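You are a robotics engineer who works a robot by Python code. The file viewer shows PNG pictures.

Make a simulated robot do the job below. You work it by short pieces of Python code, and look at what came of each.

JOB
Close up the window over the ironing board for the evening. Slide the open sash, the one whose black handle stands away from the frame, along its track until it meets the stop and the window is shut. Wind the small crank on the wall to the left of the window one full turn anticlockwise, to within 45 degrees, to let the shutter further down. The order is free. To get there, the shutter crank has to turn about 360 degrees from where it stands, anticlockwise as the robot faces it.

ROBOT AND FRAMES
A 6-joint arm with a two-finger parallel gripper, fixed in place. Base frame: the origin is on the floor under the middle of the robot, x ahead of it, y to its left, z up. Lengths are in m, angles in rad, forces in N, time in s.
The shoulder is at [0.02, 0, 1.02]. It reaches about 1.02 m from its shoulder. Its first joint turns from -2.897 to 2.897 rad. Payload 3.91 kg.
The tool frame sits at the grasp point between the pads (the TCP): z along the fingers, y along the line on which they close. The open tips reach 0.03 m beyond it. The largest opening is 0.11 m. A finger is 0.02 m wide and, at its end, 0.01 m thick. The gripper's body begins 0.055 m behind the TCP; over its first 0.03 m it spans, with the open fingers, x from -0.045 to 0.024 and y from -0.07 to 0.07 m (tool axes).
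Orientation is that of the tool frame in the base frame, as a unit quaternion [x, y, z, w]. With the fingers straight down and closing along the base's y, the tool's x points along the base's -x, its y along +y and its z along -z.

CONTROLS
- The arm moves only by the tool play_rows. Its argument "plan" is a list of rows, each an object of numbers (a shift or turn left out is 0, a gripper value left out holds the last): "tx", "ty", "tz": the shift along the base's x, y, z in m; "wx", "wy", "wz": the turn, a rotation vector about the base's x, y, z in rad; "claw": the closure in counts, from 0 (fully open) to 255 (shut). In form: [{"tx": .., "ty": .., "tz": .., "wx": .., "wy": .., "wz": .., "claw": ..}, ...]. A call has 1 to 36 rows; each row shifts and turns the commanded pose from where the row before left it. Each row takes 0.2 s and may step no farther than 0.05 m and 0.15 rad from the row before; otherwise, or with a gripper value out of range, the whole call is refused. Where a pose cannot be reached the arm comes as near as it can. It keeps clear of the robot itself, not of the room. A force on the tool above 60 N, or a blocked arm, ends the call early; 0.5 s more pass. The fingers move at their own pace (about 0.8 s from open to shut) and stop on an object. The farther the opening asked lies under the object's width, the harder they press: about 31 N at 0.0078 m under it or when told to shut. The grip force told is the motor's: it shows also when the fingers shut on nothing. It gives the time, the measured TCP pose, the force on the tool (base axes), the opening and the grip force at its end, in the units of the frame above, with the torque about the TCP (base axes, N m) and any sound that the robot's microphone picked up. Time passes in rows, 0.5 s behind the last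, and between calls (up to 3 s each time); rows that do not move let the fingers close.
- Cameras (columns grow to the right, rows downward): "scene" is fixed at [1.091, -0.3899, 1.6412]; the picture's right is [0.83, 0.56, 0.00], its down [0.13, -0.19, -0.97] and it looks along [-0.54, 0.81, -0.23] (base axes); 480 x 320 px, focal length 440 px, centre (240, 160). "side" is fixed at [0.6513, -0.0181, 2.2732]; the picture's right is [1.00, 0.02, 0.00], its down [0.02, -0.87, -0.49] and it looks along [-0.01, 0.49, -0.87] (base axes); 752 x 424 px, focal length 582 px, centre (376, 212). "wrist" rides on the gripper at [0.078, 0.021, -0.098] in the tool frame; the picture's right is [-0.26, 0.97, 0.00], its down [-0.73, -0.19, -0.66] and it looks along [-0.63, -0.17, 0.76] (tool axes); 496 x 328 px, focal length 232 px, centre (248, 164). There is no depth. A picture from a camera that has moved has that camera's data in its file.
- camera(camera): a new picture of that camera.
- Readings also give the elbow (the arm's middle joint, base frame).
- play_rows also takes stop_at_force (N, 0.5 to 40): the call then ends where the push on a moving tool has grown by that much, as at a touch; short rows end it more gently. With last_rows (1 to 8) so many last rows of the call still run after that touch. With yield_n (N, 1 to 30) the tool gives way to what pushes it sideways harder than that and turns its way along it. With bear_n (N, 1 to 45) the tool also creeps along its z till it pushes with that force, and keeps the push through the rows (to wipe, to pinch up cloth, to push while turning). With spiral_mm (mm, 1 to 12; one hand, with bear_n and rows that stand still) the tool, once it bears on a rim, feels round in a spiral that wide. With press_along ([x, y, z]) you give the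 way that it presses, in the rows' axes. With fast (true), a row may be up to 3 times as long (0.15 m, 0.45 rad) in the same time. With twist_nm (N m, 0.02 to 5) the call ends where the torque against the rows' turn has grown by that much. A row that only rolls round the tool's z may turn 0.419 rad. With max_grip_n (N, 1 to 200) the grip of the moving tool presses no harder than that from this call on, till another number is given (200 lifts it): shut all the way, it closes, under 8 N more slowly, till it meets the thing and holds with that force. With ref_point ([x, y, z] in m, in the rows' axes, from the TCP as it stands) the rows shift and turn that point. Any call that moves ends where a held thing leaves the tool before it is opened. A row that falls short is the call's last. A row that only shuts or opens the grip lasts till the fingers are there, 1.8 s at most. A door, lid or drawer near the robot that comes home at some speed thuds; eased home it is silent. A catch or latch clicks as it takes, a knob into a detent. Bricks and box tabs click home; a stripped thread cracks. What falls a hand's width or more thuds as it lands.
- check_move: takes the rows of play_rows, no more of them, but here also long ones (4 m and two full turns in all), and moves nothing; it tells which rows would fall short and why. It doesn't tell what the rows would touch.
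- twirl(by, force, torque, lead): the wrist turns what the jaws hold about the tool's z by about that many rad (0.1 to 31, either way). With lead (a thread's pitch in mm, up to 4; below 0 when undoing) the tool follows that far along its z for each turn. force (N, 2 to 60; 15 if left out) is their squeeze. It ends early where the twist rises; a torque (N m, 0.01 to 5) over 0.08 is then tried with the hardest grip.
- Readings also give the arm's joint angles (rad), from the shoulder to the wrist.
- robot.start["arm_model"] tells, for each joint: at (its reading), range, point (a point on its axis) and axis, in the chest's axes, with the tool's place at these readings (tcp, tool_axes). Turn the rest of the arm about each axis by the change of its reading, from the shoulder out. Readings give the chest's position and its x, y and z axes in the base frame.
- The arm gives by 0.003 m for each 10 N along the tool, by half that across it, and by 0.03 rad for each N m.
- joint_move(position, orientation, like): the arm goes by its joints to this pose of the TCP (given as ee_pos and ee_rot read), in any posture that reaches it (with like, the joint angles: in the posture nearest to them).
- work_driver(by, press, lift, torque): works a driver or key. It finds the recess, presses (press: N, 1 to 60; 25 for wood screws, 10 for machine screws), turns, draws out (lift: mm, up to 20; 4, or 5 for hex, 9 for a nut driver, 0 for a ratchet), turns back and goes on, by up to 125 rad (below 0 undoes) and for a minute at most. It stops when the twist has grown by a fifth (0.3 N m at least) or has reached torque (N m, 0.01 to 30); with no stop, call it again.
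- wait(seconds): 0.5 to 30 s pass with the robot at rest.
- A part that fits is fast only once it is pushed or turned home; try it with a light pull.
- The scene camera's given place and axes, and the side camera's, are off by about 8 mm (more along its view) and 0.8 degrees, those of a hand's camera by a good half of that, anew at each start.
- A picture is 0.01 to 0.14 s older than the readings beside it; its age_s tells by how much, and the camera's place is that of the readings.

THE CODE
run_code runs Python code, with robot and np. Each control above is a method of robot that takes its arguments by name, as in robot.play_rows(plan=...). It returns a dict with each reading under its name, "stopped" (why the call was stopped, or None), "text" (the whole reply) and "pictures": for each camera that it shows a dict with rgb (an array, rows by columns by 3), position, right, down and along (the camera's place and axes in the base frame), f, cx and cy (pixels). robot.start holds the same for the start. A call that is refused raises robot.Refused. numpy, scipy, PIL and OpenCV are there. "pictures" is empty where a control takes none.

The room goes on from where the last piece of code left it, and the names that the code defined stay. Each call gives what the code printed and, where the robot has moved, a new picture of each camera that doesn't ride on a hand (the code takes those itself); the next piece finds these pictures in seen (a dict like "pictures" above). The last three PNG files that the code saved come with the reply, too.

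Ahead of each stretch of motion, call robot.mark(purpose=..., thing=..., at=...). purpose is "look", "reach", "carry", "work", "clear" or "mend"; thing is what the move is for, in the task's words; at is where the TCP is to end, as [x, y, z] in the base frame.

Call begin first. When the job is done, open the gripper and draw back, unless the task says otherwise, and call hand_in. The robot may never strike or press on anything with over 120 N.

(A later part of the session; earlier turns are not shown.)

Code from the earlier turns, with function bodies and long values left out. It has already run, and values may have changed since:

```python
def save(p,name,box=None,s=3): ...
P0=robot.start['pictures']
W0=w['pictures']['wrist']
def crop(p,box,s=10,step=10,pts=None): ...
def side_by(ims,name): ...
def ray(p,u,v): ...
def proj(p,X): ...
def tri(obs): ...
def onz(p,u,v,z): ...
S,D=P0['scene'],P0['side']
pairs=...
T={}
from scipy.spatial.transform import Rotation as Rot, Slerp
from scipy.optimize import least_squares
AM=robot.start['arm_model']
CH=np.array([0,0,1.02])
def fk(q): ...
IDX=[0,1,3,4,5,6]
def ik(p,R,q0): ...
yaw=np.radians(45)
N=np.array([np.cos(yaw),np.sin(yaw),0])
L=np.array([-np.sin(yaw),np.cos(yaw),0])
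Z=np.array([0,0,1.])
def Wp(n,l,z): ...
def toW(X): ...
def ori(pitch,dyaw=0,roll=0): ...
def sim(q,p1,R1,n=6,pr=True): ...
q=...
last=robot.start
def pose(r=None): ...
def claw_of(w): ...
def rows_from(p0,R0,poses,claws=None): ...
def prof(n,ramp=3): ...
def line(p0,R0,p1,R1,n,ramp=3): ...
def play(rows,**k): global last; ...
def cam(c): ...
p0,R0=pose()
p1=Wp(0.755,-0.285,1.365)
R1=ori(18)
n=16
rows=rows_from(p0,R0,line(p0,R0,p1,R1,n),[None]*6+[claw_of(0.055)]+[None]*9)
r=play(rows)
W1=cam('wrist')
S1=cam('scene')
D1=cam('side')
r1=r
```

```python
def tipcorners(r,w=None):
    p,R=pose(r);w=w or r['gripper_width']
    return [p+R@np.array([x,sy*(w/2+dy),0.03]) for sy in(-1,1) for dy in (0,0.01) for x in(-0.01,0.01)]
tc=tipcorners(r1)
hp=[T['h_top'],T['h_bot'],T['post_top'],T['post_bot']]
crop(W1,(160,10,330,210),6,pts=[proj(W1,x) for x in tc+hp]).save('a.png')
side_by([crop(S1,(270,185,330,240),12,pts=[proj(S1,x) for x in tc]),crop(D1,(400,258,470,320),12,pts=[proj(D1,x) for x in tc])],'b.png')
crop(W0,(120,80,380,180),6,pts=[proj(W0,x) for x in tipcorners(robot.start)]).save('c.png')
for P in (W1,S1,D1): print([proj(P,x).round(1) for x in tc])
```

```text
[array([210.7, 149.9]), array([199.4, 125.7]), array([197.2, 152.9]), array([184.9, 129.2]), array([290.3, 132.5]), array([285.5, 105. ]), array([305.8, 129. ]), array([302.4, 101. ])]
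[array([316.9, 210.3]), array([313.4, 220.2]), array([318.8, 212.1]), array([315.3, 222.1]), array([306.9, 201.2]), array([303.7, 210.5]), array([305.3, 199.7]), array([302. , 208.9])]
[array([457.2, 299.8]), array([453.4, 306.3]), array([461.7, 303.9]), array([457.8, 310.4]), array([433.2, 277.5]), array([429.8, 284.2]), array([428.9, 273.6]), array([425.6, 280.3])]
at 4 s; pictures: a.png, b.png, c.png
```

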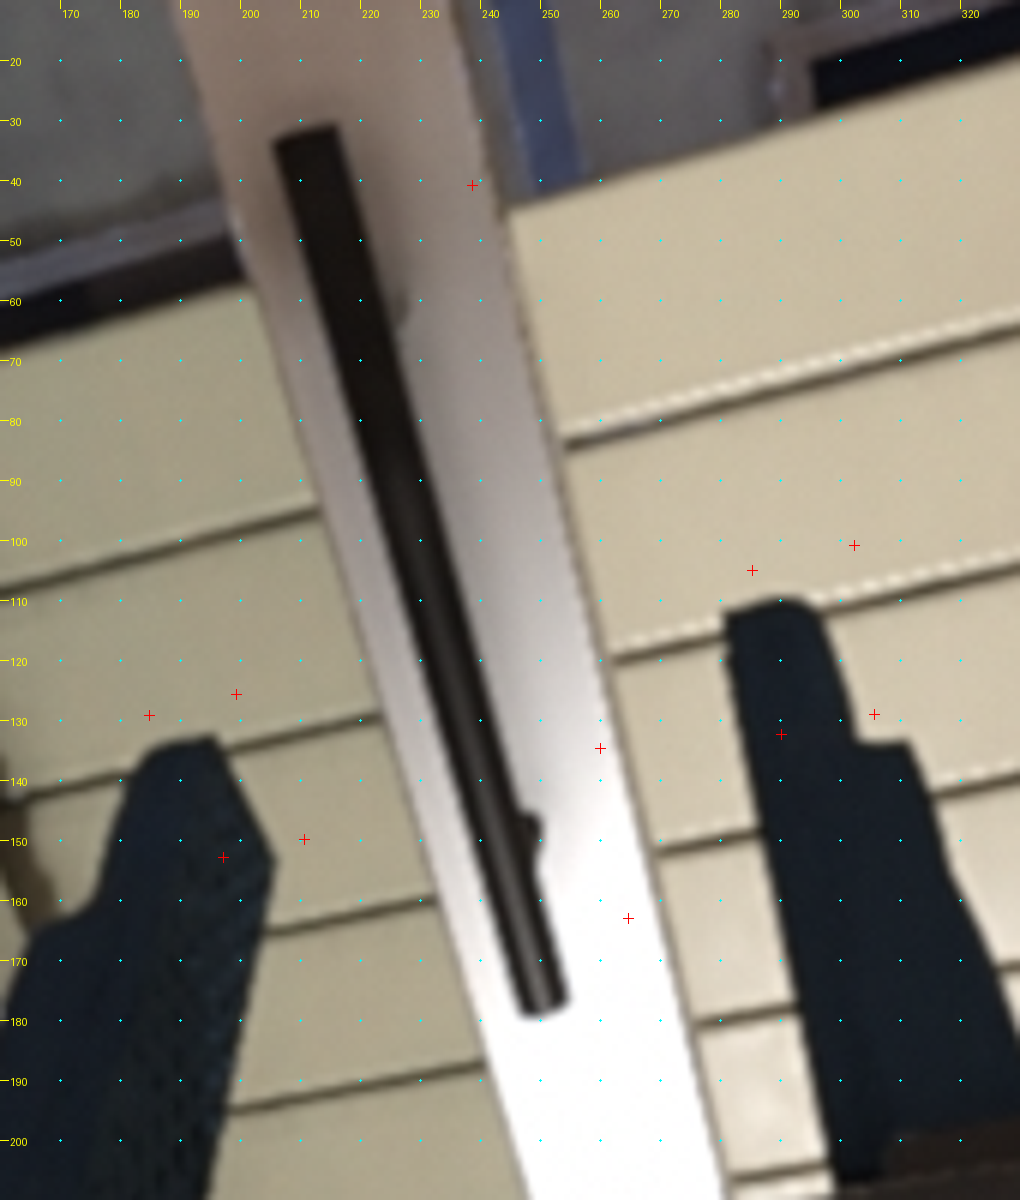

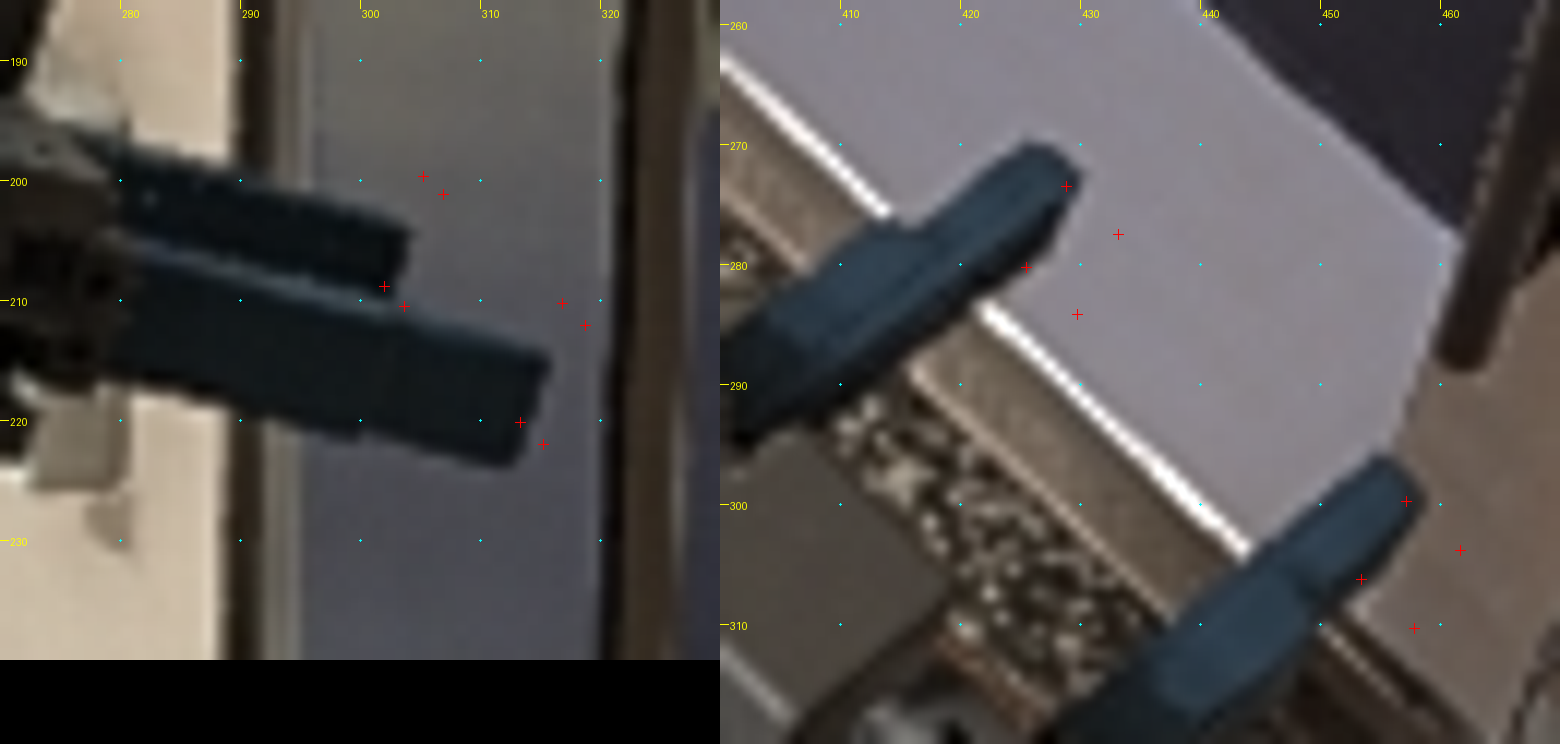

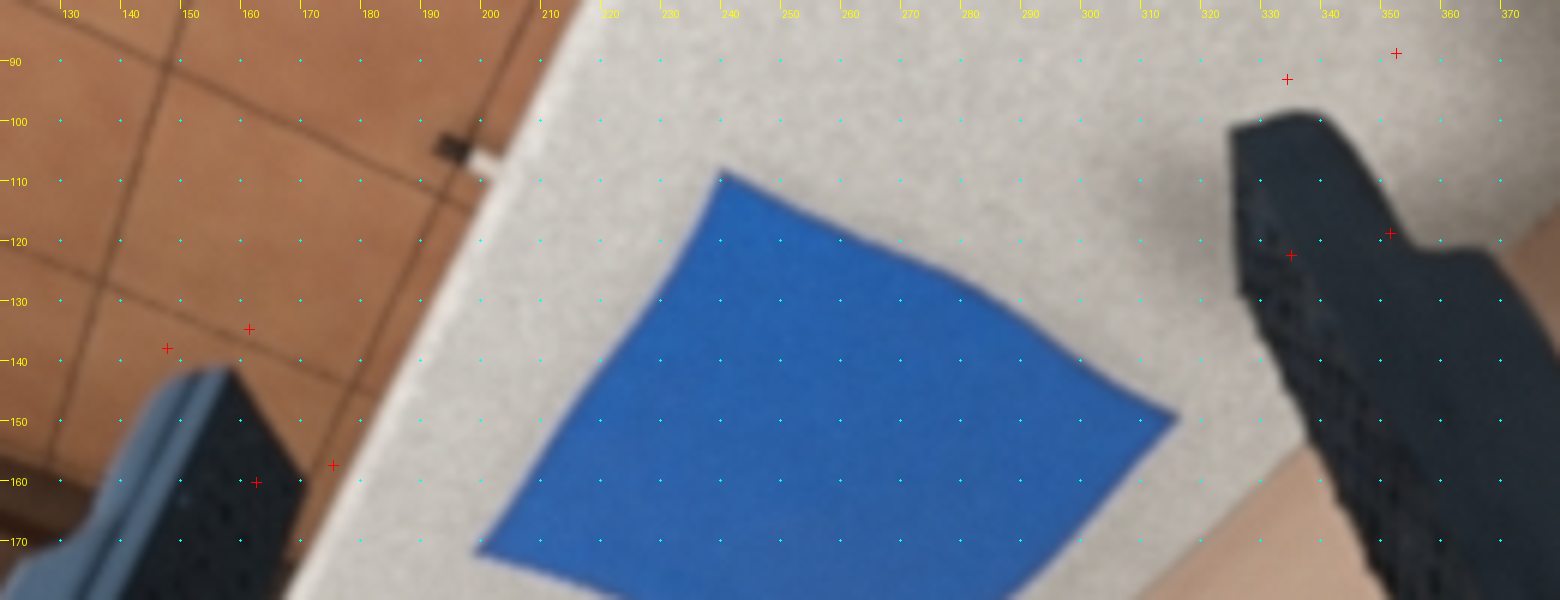

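```python
from scipy.ndimage import map_coordinates, gaussian_filter
def edge(p,a,b,hw=3,n=25,mode='grad'):
    g=gaussian_filter(p['rgb'].astype(float),(0.7,0.7,0))
    a=np.array(a,float);b=np.array(b,float);t=(b-a)/np.linalg.norm(b-a);nn=np.array([-t[1],t[0]])
    out=[];s=np.arange(-hw,hw+.01,0.1)
    for k in np.linspace(0,1,n):
        c=a+(b-a)*k
        pr=0
        for j in (-2,-1,0,1,2):
            xy=c+t*j+s[:,None]*nn-0.5
            pr=pr+np.stack([map_coordinates(g[...,ch],[xy[:,1],xy[:,0]],order=3,mode='nearest',prefilter=False) for ch in range(3)],1)
        sc={'grad':np.linalg.norm(np.gradient(pr,axis=0),axis=1),'dark':-pr.sum(1),'light':pr.sum(1)}[mode]
        out.append(c+nn*s[np.argmax(sc)])
    return np.array(out)
LINES=[]
def addline(name,P,a,b,dirn,**k):
    e=edge(P,a,b,**k);c=e.mean(0);u,s,vt=np.linalg.svd(e-c);res=(e-c)@vt[1]
    print(name,dirn,res[::3].round(1));LINES.append((name,P,e,dirn))
addline('side',D,(358,223),(568,420.5),'L',mode='light')
addline('side',D,(472,318),(582,421),'L',mode='light')
addline('side',D,(484,3),(748,180),'L',mode='dark')
addline('side',D,(328.5,5),(346.5,215),'Z',mode='dark')
addline('side',D,(519,103),(482,217),'Z')
addline('scene',S,(295,5),(289,268),'Z',mode='dark')
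addline('scene',S,(355,10),(345.5,200),'Z')
addline('wrist',W1,(250,43.5),(390,2.5),'L')
addline('wrist',W1,(5,115),(83,92.5),'L')
addline('wrist',W1,(258,83),(490,23.5),'L',mode='dark')
addline('wrist',W1,(273,151.5),(490,106.5),'L',mode='dark')
addline('wrist',W1,(204,65),(247,208),'Z')
addline('wrist',W1,(47,10),(142,200),'Z')
OBS={k:[('scene',S,a),('side',D,b)] for k,(a,b) in pairs.items() if k not in('cab_front',)}
OBS['h_top'].append(('wrist',W1,(250.3,176.3)));OBS['h_bot'].append(('wrist',W1,(211,32.8)))
OBS['post_top'].append(('wrist',W1,(246.5,147.5)))
# tool points: (camera, picture, reading, sx (in half widths), sy, dy outward, uv, sigma)
TOBS=[('wrist',W1,r1,1,-1,0,(195.7,132.5),1),('wrist',W1,r1,-1,-1,0,(206,153),1),('wrist',W1,r1,1,1,0,(280.3,111.8),1),
('wrist',W0,robot.start,1,-1,0,(158.5,141),1),('wrist',W0,robot.start,-1,-1,0,(171.5,161),1),('wrist',W0,robot.start,1,1,0,(324.7,101.3),1),('wrist',W0,robot.start,-1,1,0,(326.2,127.5),1.5),
('scene',S1,r1,-1,-1,0.007,(316,215.3),0.6),('scene',S1,r1,1,-1,0.007,(312.8,224),0.6),('scene',S1,r1,-1,1,0,(304.5,204.5),0.6),
('side',D1,r1,-1,1,0,(430.3,273),0.6),('side',D1,r1,1,1,0,(427.3,279),0.8),('side',D1,r1,-1,-1,0,(455,295.7),0.6),
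('scene',S,robot.start,0,-1,0.004,(24,273.3),0.8),('scene',S,robot.start,0,1,0.004,(77.3,252),0.8)]
CI={'scene':0,'side':1,'wrist':2}
def corr(name,P,x):
    c=x[CI[name]*7:CI[name]*7+7]
    A=np.c_[P['right'],P['down'],P['along']]
    return np.array(P['position'])+A@c[:3],A@Rot.from_rotvec(c[3:6]).as_matrix(),c[6]
def cproj(name,P,X,x):
    o,A,k=corr(name,P,x);d=A.T@(X-o);m=d[:2]/d[2];m=m*(1+k*(m@m))
    return np.array([P['cx'],P['cy']])+P['f']*m
def cray(name,P,uv,x):
    o,A,k=corr(name,P,x);m0=(np.atleast_2d(uv)-[P['cx'],P['cy']])/P['f'];m=m0.copy()
    for _ in range(8): m=m0/(1+k*(m*m).sum(1))[:,None]
    d=np.c_[m,np.ones(len(m))]@A.T
    return o,d
def bundle():
    keys=list(OBS)
    x0=np.r_[np.zeros(21),np.radians(45),0.009,0.03,np.concatenate([tri([(P,uv) for _,P,uv in OBS[k]])[0] for k in keys])]
    def f(x):
        r=[]
        for nme,i in CI.items():
            s=0.55 if nme=='wrist' else 1
            r+=list(x[i*7:i*7+7]/np.array([.005*s,.005*s,.009*s,.009*s,.009*s,.009*s,0.05]))
        r+=[(x[22]-0.009)/0.001,(x[23]-0.03)/0.001]
        ps=x[21];Nn=np.array([np.cos(ps),np.sin(ps),0]);Ll=np.array([-np.sin(ps),np.cos(ps),0])
        X={k:x[24+3*i:27+3*i] for i,k in enumerate(keys)}
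        for k in keys:
            for nme,P,uv in OBS[k]: r+=list((cproj(nme,P,X[k],x)-uv)/(1.2 if nme=='wrist' else 0.6))
        for nme,P,rd,sx,sy,dy,uv,sg in TOBS:
            p,R=pose(rd);r+=list((cproj(nme,P,p+R@[sx*x[22],sy*(rd['gripper_width']/2+dy),x[23]],x)-uv)/sg)
        for nme,P,e,dn in LINES:
            o,d=cray(nme,P,e,x);dv={'L':Ll,'Z':Z,'N':Nn}[dn]
            nn=np.cross(d.mean(0),dv);nn/=np.linalg.norm(nn);r+=list(d@nn*P['f']/0.8)
        r+=list((X['h_top']-X['h_bot'])[:2]/0.0005)+[(X['h_top']-X['post_top'])@Ll/0.0007]
        return np.array(r)
    s=least_squares(f,x0,loss='soft_l1',x_scale=0.01)
    C=np.linalg.inv(s.jac.T@s.jac);sd=np.sqrt(np.diag(C))
    print('cost',s.cost,len(s.fun));print(s.x[:21].reshape(3,7));print('yaw',np.degrees(s.x[21]),np.degrees(sd[21]),s.x[22:24])
    X={k:s.x[24+3*i:27+3*i] for i,k in enumerate(keys)}
    global N,L
    ps=s.x[21];N=np.array([np.cos(ps),np.sin(ps),0]);L=np.array([-np.sin(ps),np.cos(ps),0])
    for i,k in enumerate(keys):print(k,X[k],toW(X[k]),sd[24+3*i:27+3*i])
    return s.x,X
CX,X=bundle()
print(toW(last['ee_pos']))
```

```text
side L [ 0.2  0.  -0.1 -0.1  0.   0.1 -0.2 -0.1  0.1]
side L [-0.1 -0.1  0.   0.2  0.1 -0.1 -0.  -0.  -0.1]
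side L [-0.1 -0.1  0.   0.1  0.  -0.  -0.   0.1 -0.1]
side Z [ 0.1  0.2  0.1  0.  -0.3  0.1 -0.1  0.1 -0. ]
side Z [ 0.2  0.1  0.  -0.1 -0.  -0.1  0.   0.   0.2]
scene Z [-0.1 -0.   0.1  0.1 -0.1  0.   0.   0.   0. ]
scene Z [-0.3 -0.1 -0.   0.1  0.2 -0.3 -0.  -0.   0.1]
wrist L [-0.2 -0.1 -0.4  0.4  0.3  0.2  0.1  0.1 -1.4]
wrist L [-0.2  0.   0.1  0.1 -0.1  0.1  0.2 -0.1 -0.2]
wrist L [ 0.   0.1  0.   0.1  0.  -0.1  0.  -0.1 -0.2]
wrist L [-0.4  1.7 -0.3 -0.2 -0.1 -0.  -0.   0.1  0.1]
wrist Z [-0.7 -1.1  1.   0.8  0.4  0.3 -0.  -0.4 -0.6]
wrist Z [-0.5 -0.1  0.3  0.2  0.  -0.2  0.2  0.  -0.1]
cost 27.410113189059384 451
[[ 0.0015 -0.0026 -0.01    0.0059  0.001   0.0035 -0.026 ]
 [ 0.0044  0.0035  0.0006 -0.0048 -0.0007 -0.0001  0.0006]
 [ 0.0037 -0.0025 -0.0051 -0.0015  0.0003  0.0049 -0.0007]]
yaw 45.00771995208619 0.2568350504591913 [0.0091 0.0295]
knob_end [0.4282 0.6495 1.3078] [0.7621 0.1564 1.3078] [0.0033 0.0048 0.0041]
knob_root [0.4577 0.6761 1.3087] [0.8017 0.1544 1.3087] [0.003  0.0049 0.0042]
hub_arm [0.4598 0.6818 1.2182] [0.8072 0.1569 1.2182] [0.003  0.0049 0.0046]
box_tr_front [0.4999 0.6637 1.2672] [0.8228 0.1157 1.2672] [0.0027 0.0046 0.0041]
box_tr_wall [0.5165 0.6818 1.2673] [0.8474 0.1168 1.2673] [0.0026 0.0047 0.0041]
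box_br_front [0.4996 0.6652 1.1714] [0.8236 0.117  1.1714] [0.0027 0.0046 0.0046]
box_tl_wall [0.4643 0.7347 1.2664] [0.8478 0.1911 1.2664] [0.0031 0.0055 0.0047]
h_top [0.8007 0.3819 1.4128] [ 0.8361 -0.2963  1.4128] [0.0011 0.0011 0.0011]
h_bot [0.8007 0.3818 1.2852] [ 0.8361 -0.2963  1.2852] [0.0011 0.0011 0.0011]
post_top [0.8204 0.4014 1.3921] [ 0.8639 -0.2964  1.3921] [0.0012 0.0013 0.0011]
post_bot [0.8203 0.4018 1.3056] [ 0.8641 -0.296   1.3056] [0.0013 0.0019 0.0018]
sill_fl [0.5344 0.6291 1.0462] [0.8227 0.0669 1.0462] [0.0024 0.0044 0.005 ]
sill_wl [0.5536 0.6484 1.0465] [0.8499 0.0669 1.0465] [0.0024 0.0045 0.0051]
rev [0.645  0.6808 1.0707] [0.9375 0.0252 1.0707] [0.0022 0.0046 0.0049]
frame_bl [0.5703 0.6364 1.0499] [0.8533 0.0466 1.0499] [0.0023 0.0044 0.005 ]
cab_corner [0.5026 0.6925 1.5953] [0.8451 0.1341 1.5953] [0.003  0.0059 0.0036]
[ 0.7546 -0.2855  1.3637]
at 4 s; pictures: none, as the robot has not moved
```

```python
p0,R0=pose()
pg=Wp(0.820,-0.2963,1.354);Rg=ori(18)
w0=toW(p0);ss=prof(5,2)
poses=[(Wp(w0[0]+(0.820-w0[0])*s,w0[1]+(-0.2963-w0[1])*min(1,s*1.5),w0[2]+(1.354-w0[2])*s),Slerp([0,1],Rot.from_matrix([R0,Rg]))(min(1,s)).as_matrix()) for s in ss]
poses+=[(pg,Rg)]
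rows=rows_from(p0,R0,poses,[None]*5+[255]);rows[-1]={'claw':255}
robot.mark(purpose='reach',thing='black handle of the open sash',at=[float(x) for x in pg])
r2=play(rows)
W2=cam('wrist');S2=cam('scene');D2=cam('side')
save(W2,'a.png',s=2)
side_by([crop(S2,(290,175,370,255),9),crop(D2,(425,235,505,315),9)],'b.png')
```

```text
time: 6.2
ee_pos: [0.7881, 0.3703, 1.3553]
ee_rot: [-0.308, 0.749, 0.226, 0.541]
wrist_force: [1.9, -0.4, 0.2]
wrist_torque: [-0.09, -0.04, -0.04]
gripper_width: 0.0098
finger_force: 31.2
joint angles: [-0.354, 0.801, 0.0, 0.482, 0.632, 0.74, -0.634]
elbow: [0.2816, 0.0959, 1.334]
joints allow a turn about the tool's z of: [3.665, -2.269]
chest position: [0.0011, -0.001, 1.0192]
chest axes: [[1.0, 0.0, 0.0], [0.0, 1.0, 0.0], [0.0, 0.0, 1.0]]
W pos [ 0.8191 -0.2955  1.3553] W force [ 1.0604 -1.6265  0.2   ] W torque [-0.0919  0.0354 -0.04  ] stopped None
at 6 s; pictures: scene, side, a.png, b.png
```

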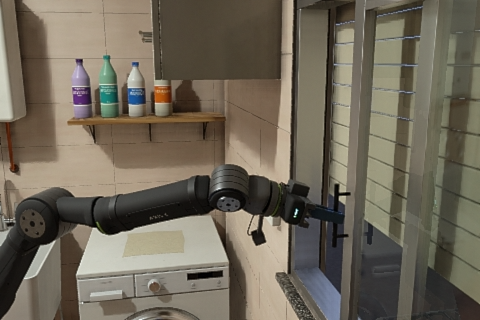

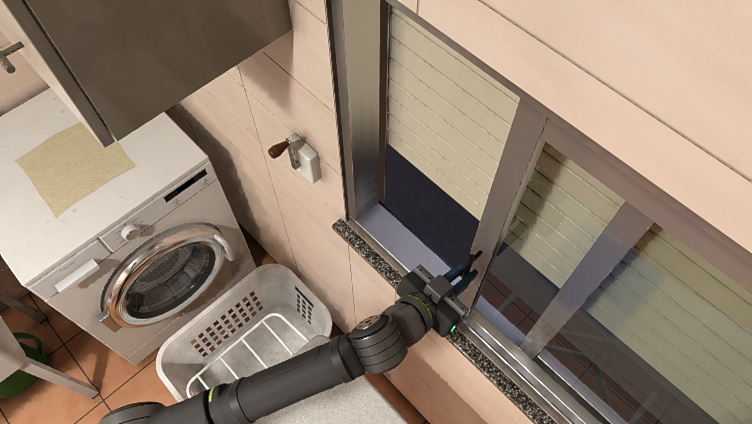

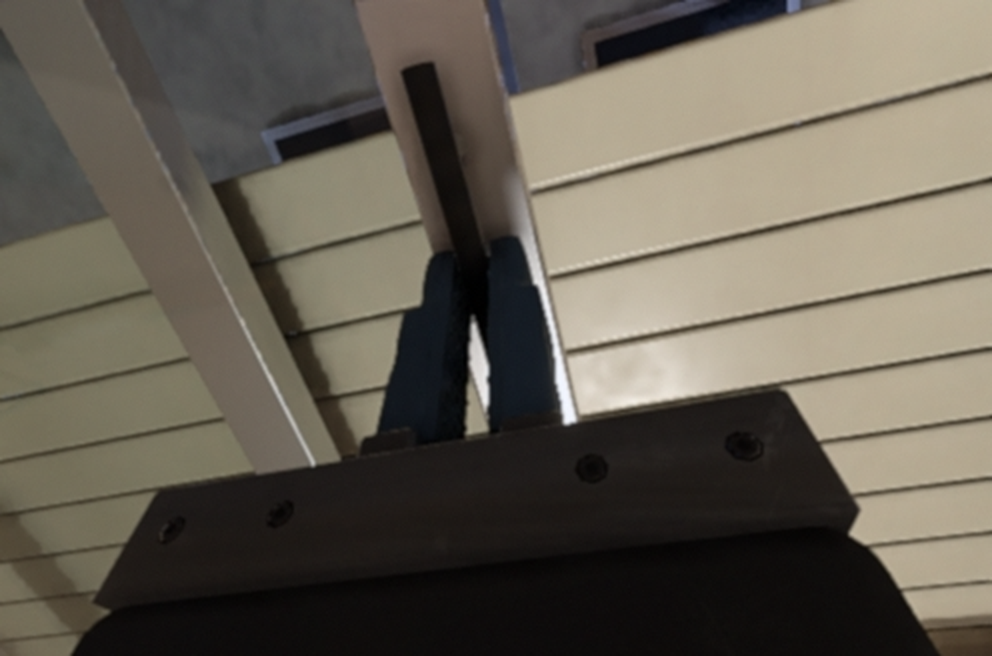

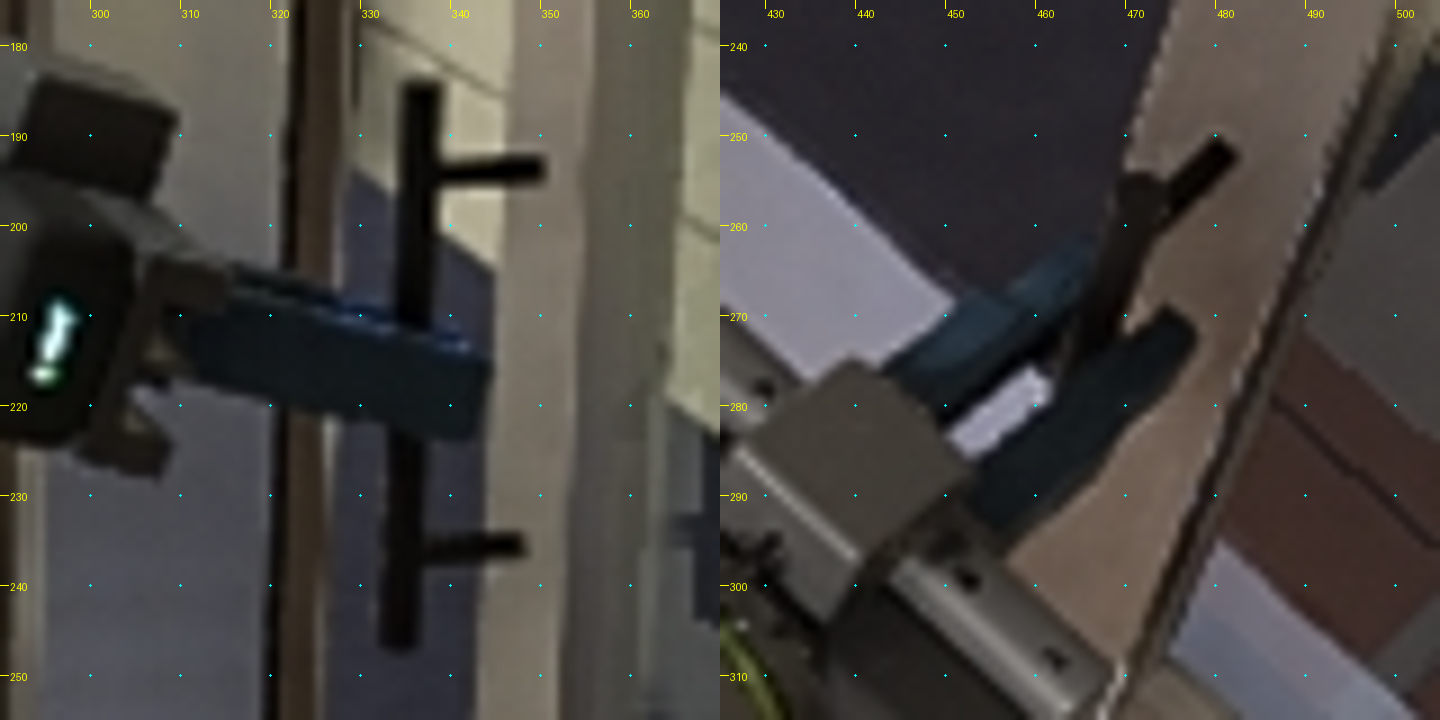

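```python
p0,R0=pose()
rows=rows_from(p0,R0,line(p0,R0,p0+L*0.265,R0,18,4))
print(robot.check_move(plan=rows)['text'])
robot.mark(purpose='work',thing='open sash: slide it shut to its stop',at=[float(x) for x in Wp(0.82,0.002,1.354)])
r3=play(rows)
W3=cam('wrist');S3=cam('scene');D3=cam('side')
save(W3,'a.png',s=2)
side_by([crop(S3,(255,140,335,220),9),crop(D3,(320,130,420,230),7)],'b.png')
```

```text
every row is in reach
time: 10.1
ee_pos: [0.6038, 0.5567, 1.3542]
ee_rot: [-0.305, 0.749, 0.222, 0.544]
wrist_force: [2.4, -6.1, 0.6]
wrist_torque: [-0.08, -0.15, -0.24]
gripper_width: 0.0098
finger_force: 30.6
joint angles: [-0.757, 0.599, 0.0, 0.812, 0.042, 0.478, -0.044]
elbow: [0.1722, 0.1464, 1.3852]
joints allow a turn about the tool's z of: [2.967, -2.967]
chest position: [0.0012, -0.0012, 1.0192]
chest axes: [[1.0, 0.0, -0.0001], [0.0, 1.0, 0.0003], [0.0001, -0.0003, 1.0]]
W pos [ 0.8206 -0.0334  1.3542] W force [-2.6171 -6.0101  0.6   ] W torque [-0.1626 -0.0495 -0.24  ] stopped None
at 10 s; pictures: scene, side, a.png, b.png
```

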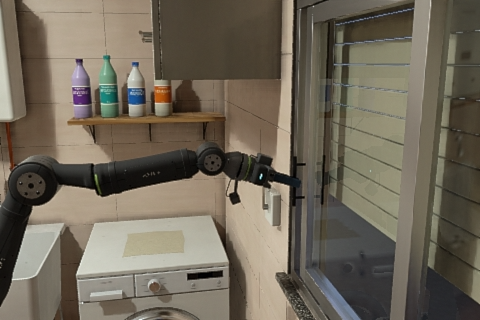

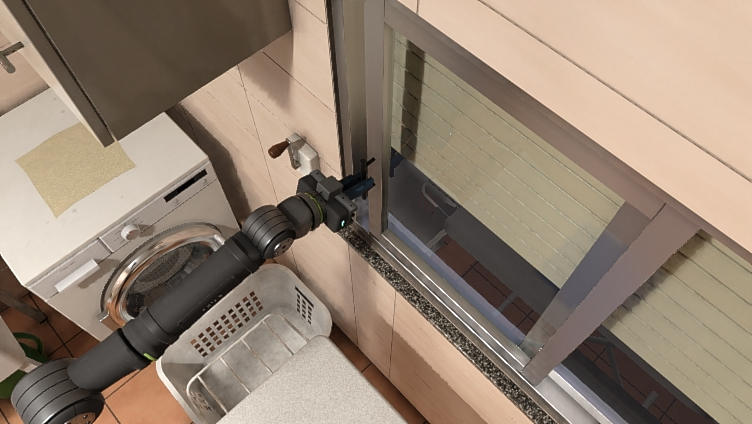

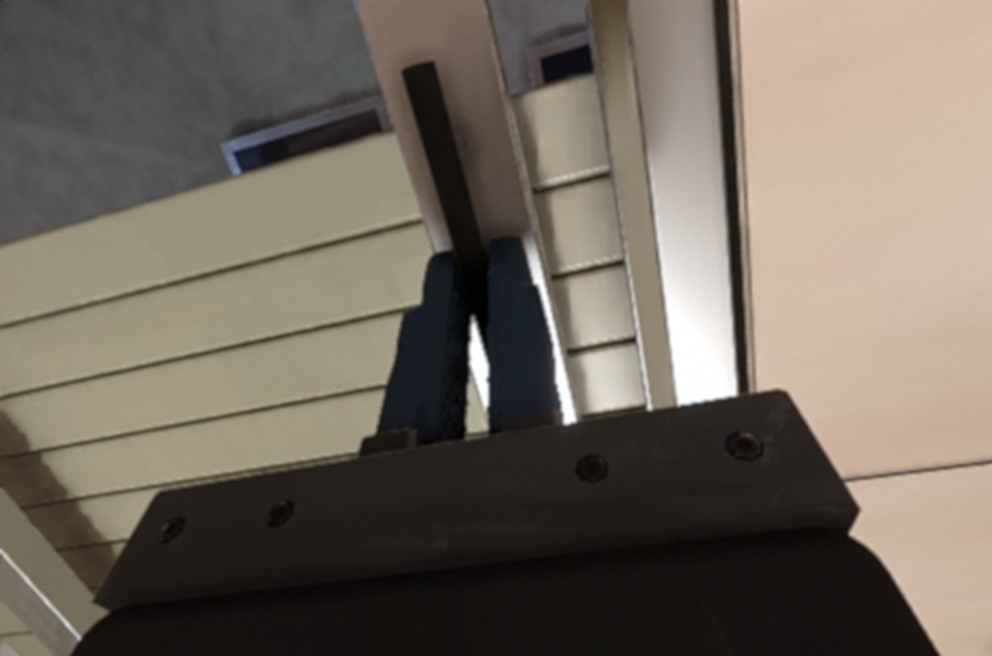

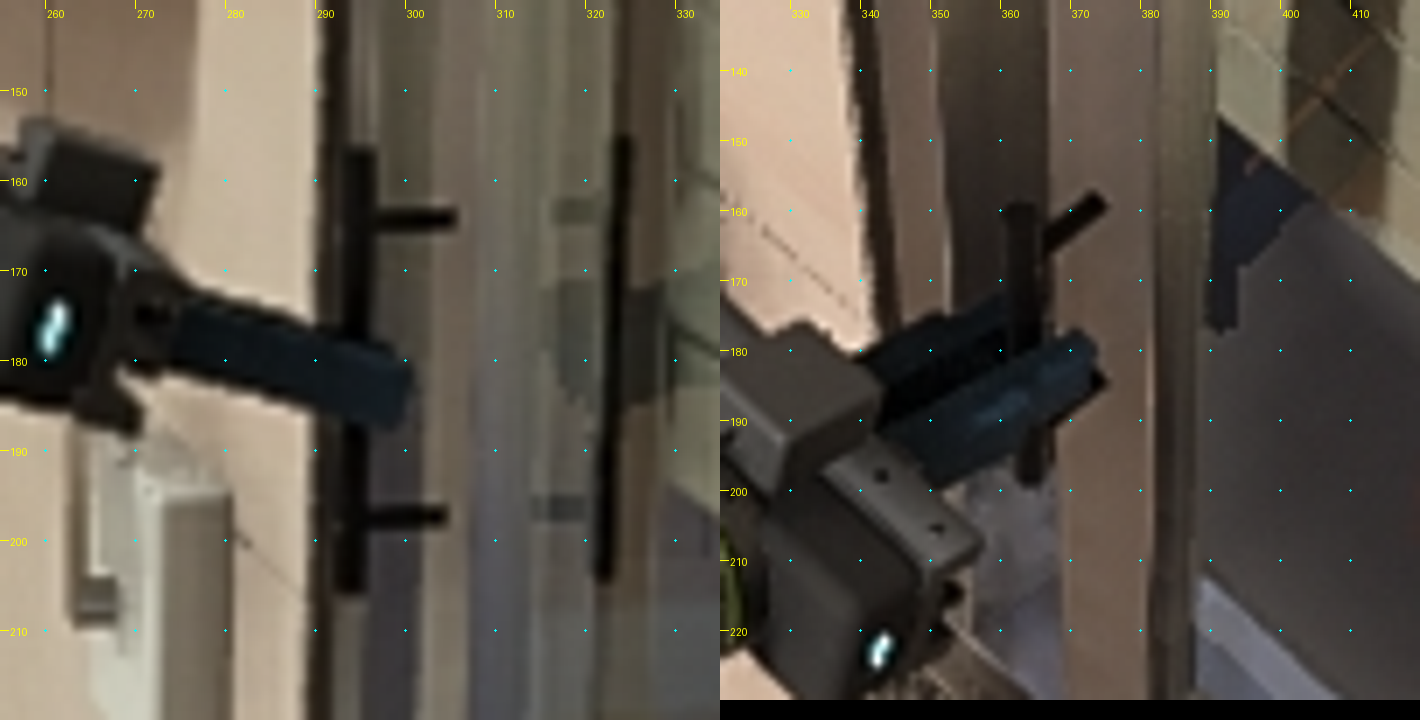

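```python
def onN(name,P,uv,n):
    o,d=cray(name,P,np.array(uv,float),CX);d=d[0];return toW(o+d*(n-o@N)/(d@N))
for uv in [(256,50),(195,50),(321,50),(360,50),(368,50),(372,50)]:
    print(uv,[onN('wrist',W3,uv,n) for n in (0.85,0.864)])
for uv in [(367,150),(381.5,150),(351.5,150),(343,150),(340,150)]:
    print(uv,[onN('side',D3,uv,n) for n in (0.85,0.864)])
for uv in [(665,205),(700,232),(627,203),(656,224)]:
    print(uv,[onN('side',D3,uv,n) for n in (0.864,0.90)])
crop(W3,(170,0,400,210),5).save('a.png')
```

```text
(256, 50) [array([ 0.85  , -0.013 ,  1.3003]), array([ 0.864 , -0.0136,  1.2995])]
(195, 50) [array([ 0.85  , -0.0479,  1.2912]), array([ 0.864 , -0.0517,  1.2895])]
(321, 50) [array([0.85  , 0.0226, 1.3097]), array([0.864 , 0.0253, 1.3097])]
(360, 50) [array([0.85  , 0.0432, 1.3151]), array([0.864 , 0.0479, 1.3157])]
(368, 50) [array([0.85  , 0.0474, 1.3162]), array([0.864 , 0.0525, 1.3169])]
(372, 50) [array([0.85  , 0.0495, 1.3167]), array([0.864 , 0.0548, 1.3175])]
(367, 150) [array([ 0.85  , -0.0337,  1.4286]), array([ 0.864 , -0.0181,  1.3992])]
(381.5, 150) [array([ 0.85  , -0.0702,  1.4658]), array([ 0.864 , -0.0559,  1.4377])]
(351.5, 150) [array([0.85  , 0.0093, 1.3849]), array([0.864 , 0.0263, 1.354 ])]
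(343, 150) [array([0.85  , 0.0348, 1.359 ]), array([0.864 , 0.0527, 1.3271])]
(340, 150) [array([0.85  , 0.0441, 1.3494]), array([0.864 , 0.0623, 1.3173])]
(665, 205) [array([ 0.864 , -0.4664,  1.7601]), array([ 0.9   , -0.4653,  1.7158])]
(700, 232) [array([ 0.864 , -0.5074,  1.7581]), array([ 0.9   , -0.5099,  1.7136])]
(627, 203) [array([ 0.864 , -0.4358,  1.7262]), array([ 0.9   , -0.4321,  1.679 ])]
(656, 224) [array([ 0.864 , -0.4719,  1.7269]), array([ 0.9   , -0.4714,  1.6797])]
at 10 s; pictures: a.png
```

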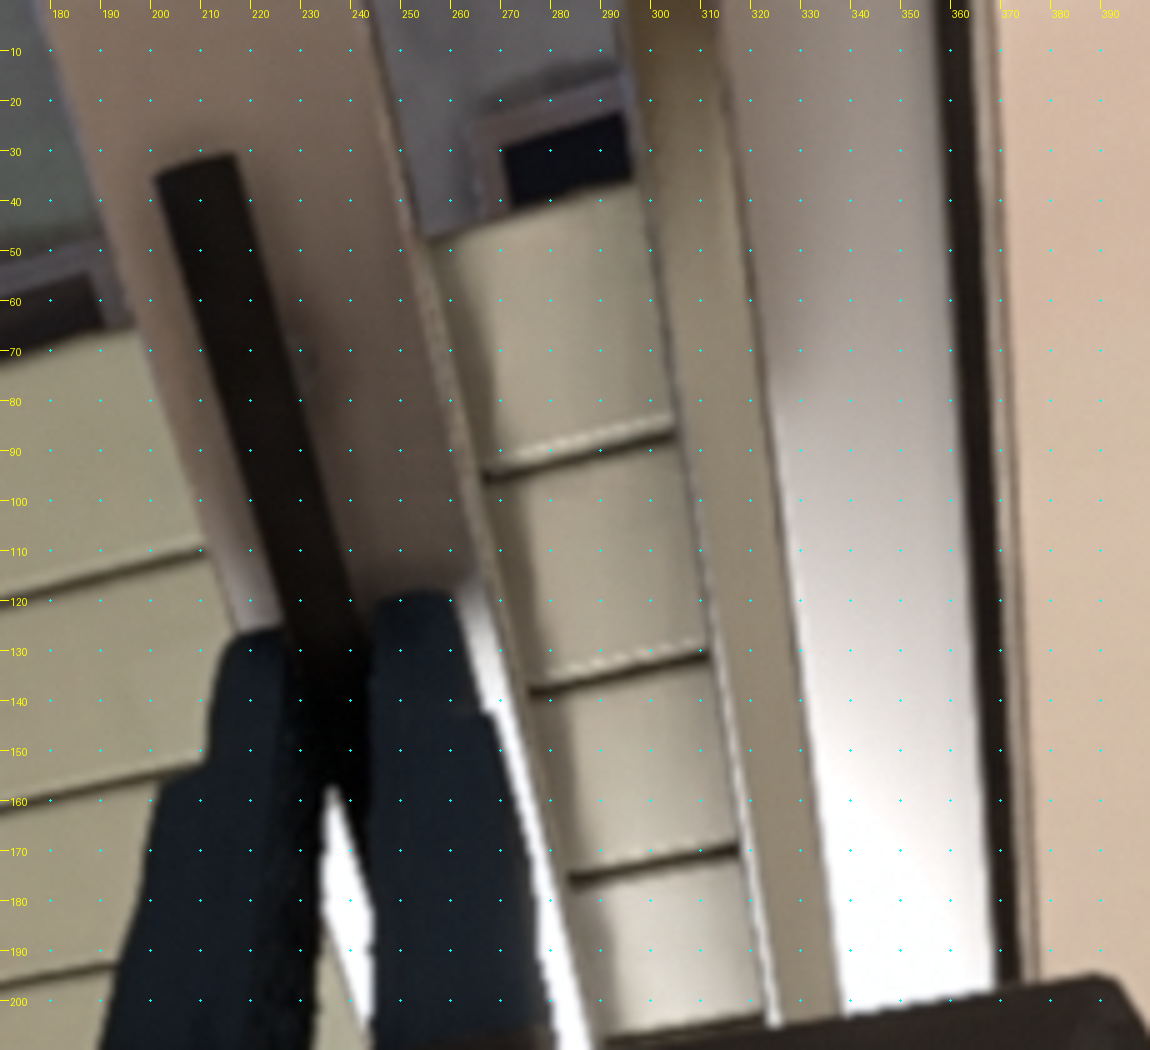

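```python
rows=[dict(tx=float(L[0]*d),ty=float(L[1]*d)) for d in [0.005]*7+[0.003]*6]
robot.mark(purpose='work',thing='open sash: ease it against its stop',at=[float(x) for x in Wp(0.82,0.007,1.354)])
r4=play(rows,stop_at_force=12)
W4=cam('wrist');S4=cam('scene');D4=cam('side')
crop(W4,(170,0,400,210),5).save('a.png')
side_by([crop(S4,(255,140,335,220),9),crop(D4,(310,110,410,250),6)],'b.png')
```

```text
time: 12.9
ee_pos: [0.5769, 0.5818, 1.3557]
ee_rot: [-0.307, 0.749, 0.222, 0.543]
wrist_force: [2.7, -2.1, 0.0]
wrist_torque: [-0.01, -0.08, -0.04]
gripper_width: 0.0098
finger_force: 31.0
joint angles: [-0.819, 0.599, 0.0, 0.81, -0.084, 0.482, 0.087]
elbow: [0.1635, 0.1573, 1.3843]
joints allow a turn about the tool's z of: [2.967, -2.967]
chest position: [0.0011, -0.0011, 1.0192]
chest axes: [[1.0, 0.0, -0.0001], [0.0, 1.0, 0.0001], [0.0001, -0.0001, 1.0]]
heard: thud
stopped in row 11: the force on the tool changed by as much as was asked; the commanded pose now lies on the row's line, as far along as the tool got
W pos [0.8193 0.0034 1.3557] W force [ 0.4238 -3.3942  0.    ] W torque [-0.0636 -0.0495 -0.04  ] stopped stopped in row 11: the force on the tool changed by as much as was asked; the commanded pose now lies on the row's line, as far along as the tool got
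at 13 s; pictures: scene, side, a.png, b.png
```

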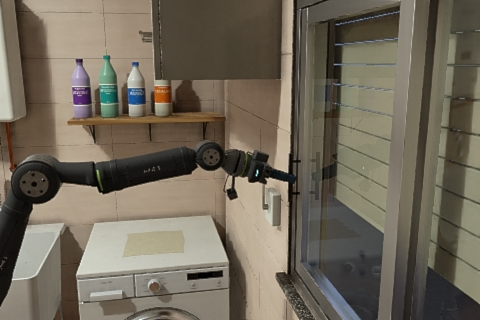

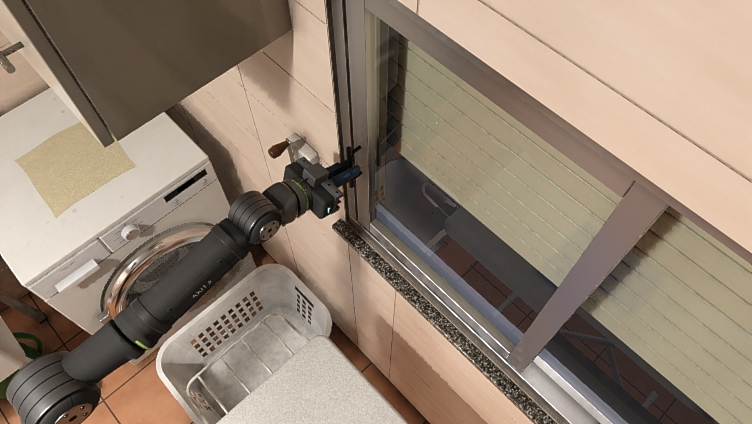

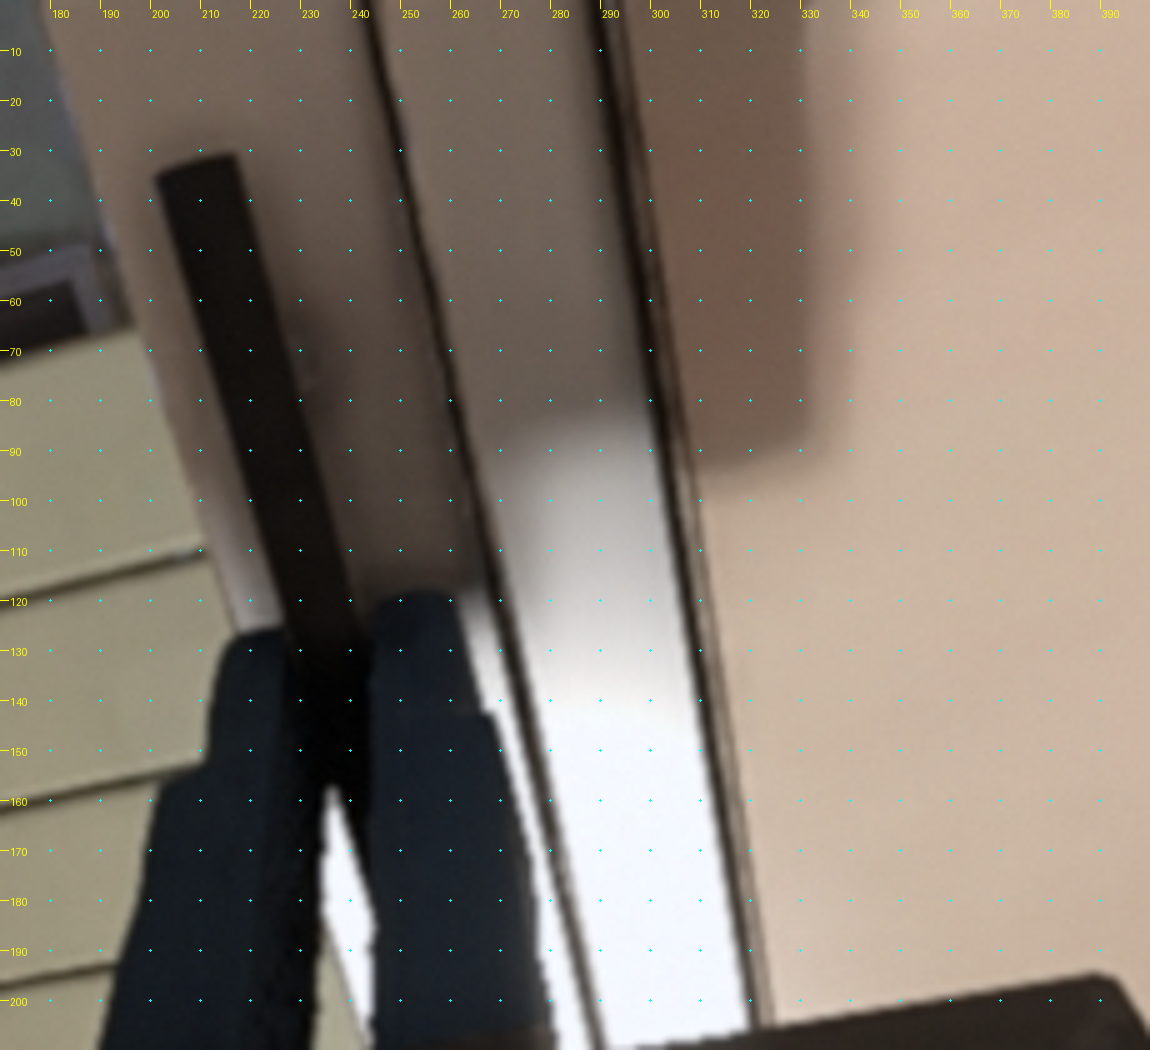

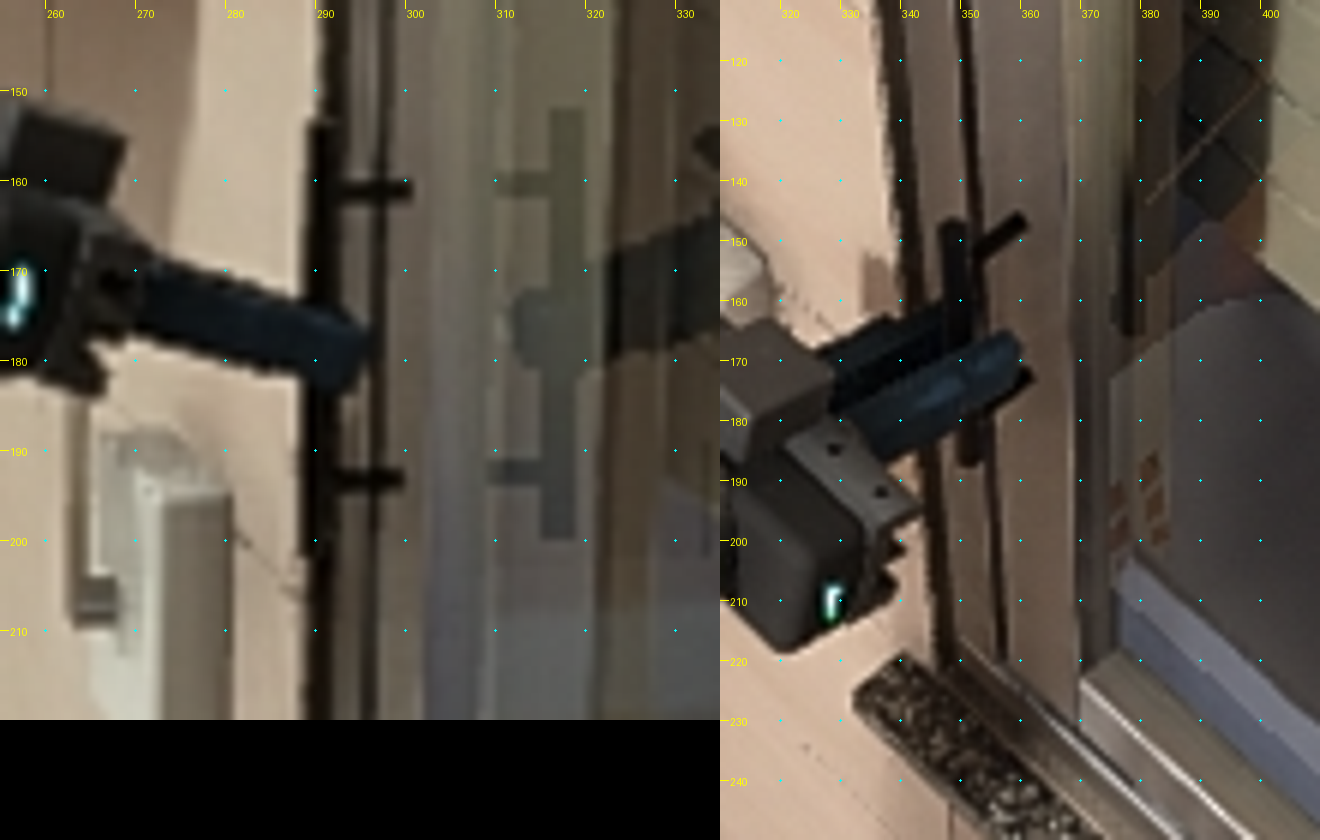

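```python
def shifted(P,d):
    Q=dict(P);Q['position']=np.array(P['position'])-d;return Q
d3=L*0.2617;d4=L*0.2989
OBS['h_top']+=[('scene',shifted(S3,d3),(294.7,156.3)),('side',shifted(D3,d3),(363,160.7)),('scene',shifted(S4,d4),(290.7,153.3)),('side',shifted(D4,d4),(349,148.5))]
OBS['h_bot']+=[('scene',shifted(S3,d3),(293.8,205.8)),('side',shifted(D3,d3),(364.3,197.7)),('side',shifted(D4,d4),(351.7,185.8)),('wrist',W2,(209.3,33.5)),('wrist',shifted(W4,d4),(209.3,33.5))]
OBS['post_top']+=[('scene',shifted(S3,d3),(305.2,164.3)),('side',shifted(D3,d3),(374,158.3)),('scene',shifted(S4,d4),(300.3,161)),('side',shifted(D4,d4),(360,146.5))]
OBS['post_bot']+=[('scene',shifted(S3,d3),(304.2,197.2)),('scene',shifted(S4,d4),(299.4,193.1))]
addline('wrist',W3,(360,5),(371,190),'Z',mode='dark')
addline('wrist',W3,(5,162),(200,113),'L',mode='dark')
CX,X=bundle()
for a in [1.3,1.6]:
    print(onN('scene',S,(329,193.5),0.96),onN('side',D,(387,143),0.96),onN('wrist',W4,(190,67),0.96))
```

```text
wrist Z [-0.4 -0.   0.1  0.2 -0.   0.2 -0.1 -0.2 -0.1]
wrist L [-0.   0.   0.1 -0.1  0.   0.1 -0.1  0.1  0.1]
cost 34.42283040338857 531
[[ 0.0028 -0.0009 -0.013   0.0083 -0.0007  0.003  -0.0166]
 [ 0.0037  0.0039 -0.0074 -0.0032 -0.0009 -0.0006 -0.002 ]
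 [ 0.0036 -0.0026 -0.0053 -0.0016  0.0007  0.0051 -0.0013]]
yaw 45.01576682124044 0.1596946054544952 [0.0091 0.0296]
knob_end [0.4254 0.6519 1.3081] [0.7618 0.1599 1.3081] [0.002  0.003  0.0028]
knob_root [0.4551 0.6788 1.309 ] [0.8018 0.158  1.309 ] [0.0019 0.003  0.0028]
hub_arm [0.4573 0.6844 1.2182] [0.8073 0.1603 1.2182] [0.0019 0.0031 0.0031]
box_tr_front [0.4977 0.6662 1.2674] [0.823  0.1189 1.2674] [0.0018 0.0028 0.0028]
box_tr_wall [0.5144 0.6845 1.2675] [0.8477 0.12   1.2675] [0.0018 0.0029 0.0028]
box_br_front [0.4974 0.6675 1.1714] [0.8238 0.12   1.1714] [0.0019 0.0031 0.0031]
box_tl_wall [0.4617 0.7377 1.2667] [0.8482 0.1949 1.2667] [0.0019 0.0033 0.003 ]
h_top [0.8012 0.3823 1.4132] [ 0.8368 -0.2964  1.4132] [0.001 0.001 0.001]
h_bot [0.8012 0.3823 1.285 ] [ 0.8368 -0.2965  1.285 ] [0.001  0.001  0.0008]
post_top [0.8207 0.4019 1.3924] [ 0.8644 -0.2964  1.3924] [0.0011 0.0011 0.001 ]
post_bot [0.8205 0.4023 1.3054] [ 0.8646 -0.2959  1.3054] [0.0012 0.0017 0.0014]
sill_fl [0.5326 0.631  1.0461] [0.8228 0.0693 1.0461] [0.0018 0.0032 0.0035]
sill_wl [0.5519 0.6503 1.0464] [0.8501 0.0694 1.0464] [0.0018 0.0033 0.0036]
rev [0.6437 0.6828 1.0709] [0.938  0.0274 1.0709] [0.0018 0.0034 0.0035]
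frame_bl [0.5688 0.6383 1.0498] [0.8535 0.0489 1.0498] [0.0019 0.0033 0.0035]
cab_corner [0.5001 0.696  1.5969] [0.8458 0.1383 1.5969] [0.0018 0.0031 0.0023]
[0.96   0.0323 1.2892] [0.96   0.0271 1.289 ] [ 0.96   -0.0511  1.2894]
[0.96   0.0323 1.2892] [0.96   0.0271 1.289 ] [ 0.96   -0.0511  1.2894]
at 13 s; pictures: none, as the robot has not moved
```

```python
p0,R0=pose();w0=toW(p0)
ctrl=np.array([w0,[0.72,w0[1],1.362],[0.685,0.03,1.35],[0.675,0.145,1.315],[0.705,0.159,1.313]])
from math import comb
def bez(c,t):
    n=len(c)-1;return sum(comb(n,i)*(t[:,None]**i)*((1-t[:,None])**(n-i))*c[i] for i in range(n+1))
B=bez(ctrl,np.linspace(0,1,400));sl_=np.r_[0,np.cumsum(np.linalg.norm(np.diff(B,axis=0),axis=1))];sl_/=sl_[-1]
Rc=ori(4);SL=Slerp([0,1],Rot.from_matrix([R0,Rc]))
ss=prof(12,3)
pts=[np.array([np.interp(s,sl_,B[:,i]) for i in range(3)]) for s in ss]
print(np.array(pts))
poses=[(Wp(*w),SL(float(np.clip((s-0.15)/0.85,0,1))).as_matrix()) for w,s in zip(pts,ss)]
rows=[{'claw':claw_of(0.03)}]+rows_from(p0,R0,poses,[None]*4+[claw_of(0.055)]+[None]*7)
print(robot.check_move(plan=rows)['text'])
robot.mark(purpose='clear',thing='black handle of the sash',at=[float(x) for x in p0])
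play(rows[:1])
robot.mark(purpose='reach',thing='knob of the shutter crank',at=[float(x) for x in Wp(0.766,0.159,1.309)])
r5=play(rows[1:])
W5=cam('wrist');S5=cam('scene');D5=cam('side')
save(W5,'a.png',s=3)
tc=tipcorners(r5)
side_by([crop(S5,(205,160,295,235),9,pts=[cproj('scene',S5,x,CX) for x in tc]),crop(D5,(235,120,330,195),9,pts=[cproj('side',D5,x,CX) for x in tc])],'b.png')
```

```text
[[0.8123 0.0033 1.3561]
 [0.7984 0.0038 1.3568]
 [0.7775 0.0058 1.3571]
 [0.7504 0.0125 1.356 ]
 [0.7262 0.0258 1.3523]
 [0.7079 0.0459 1.3462]
 [0.6963 0.0701 1.3387]
 [0.6903 0.0962 1.3306]
 [0.6895 0.123  1.3226]
 [0.6932 0.1428 1.317 ]
 [0.6996 0.1548 1.3139]
 [0.705  0.159  1.313 ]]
every row is in reach
time: 13.7
ee_pos: [0.5773, 0.584, 1.3541]
ee_rot: [-0.31, 0.748, 0.225, 0.542]
wrist_force: [0.1, 0.0, 0.1]
mean force: [0.73, -1.28, 0.57]
wrist_torque: [0.01, 0.03, -0.01]
gripper_width: 0.0302
finger_force: 0.1
joint angles: [-0.817, 0.599, 0.0, 0.81, -0.065, 0.482, 0.066]
elbow: [0.1635, 0.1573, 1.3843]
joints allow a turn about the tool's z of: [2.967, -2.967]
chest position: [0.0011, -0.001, 1.0192]
chest axes: [[1.0, 0.0, 0.0], [0.0, 1.0, 0.0], [0.0, 0.0, 1.0]]
W pos [0.8212 0.0045 1.3541] W force [ 0.0707 -0.0707  0.1   ] W torque [ 0.0283  0.0141 -0.01  ] stopped None
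time: 16.4
ee_pos: [0.3847, 0.6141, 1.3117]
ee_rot: [-0.282, 0.674, 0.264, 0.63]
wrist_force: [0.1, 0.0, -0.4]
wrist_torque: [-0.04, -0.03, 0.03]
gripper_width: 0.0546
finger_force: 0.1
joint angles: [-1.127, 0.379, 0.0, 1.356, -1.833, 0.346, 1.871]
elbow: [0.0746, 0.1159, 1.4239]
joints allow a turn about the tool's z of: [1.047, -4.887]
chest position: [0.0011, -0.0011, 1.0192]
chest axes: [[1.0, 0.0, 0.0], [0.0, 1.0, 0.0001], [0.0, -0.0001, 1.0]]
W pos [0.7063 0.162  1.3117] W force [ 0.0707 -0.0707 -0.4   ] W torque [-0.0495  0.0071  0.03  ] stopped None
at 16 s; pictures: scene, side, a.png, b.png
```

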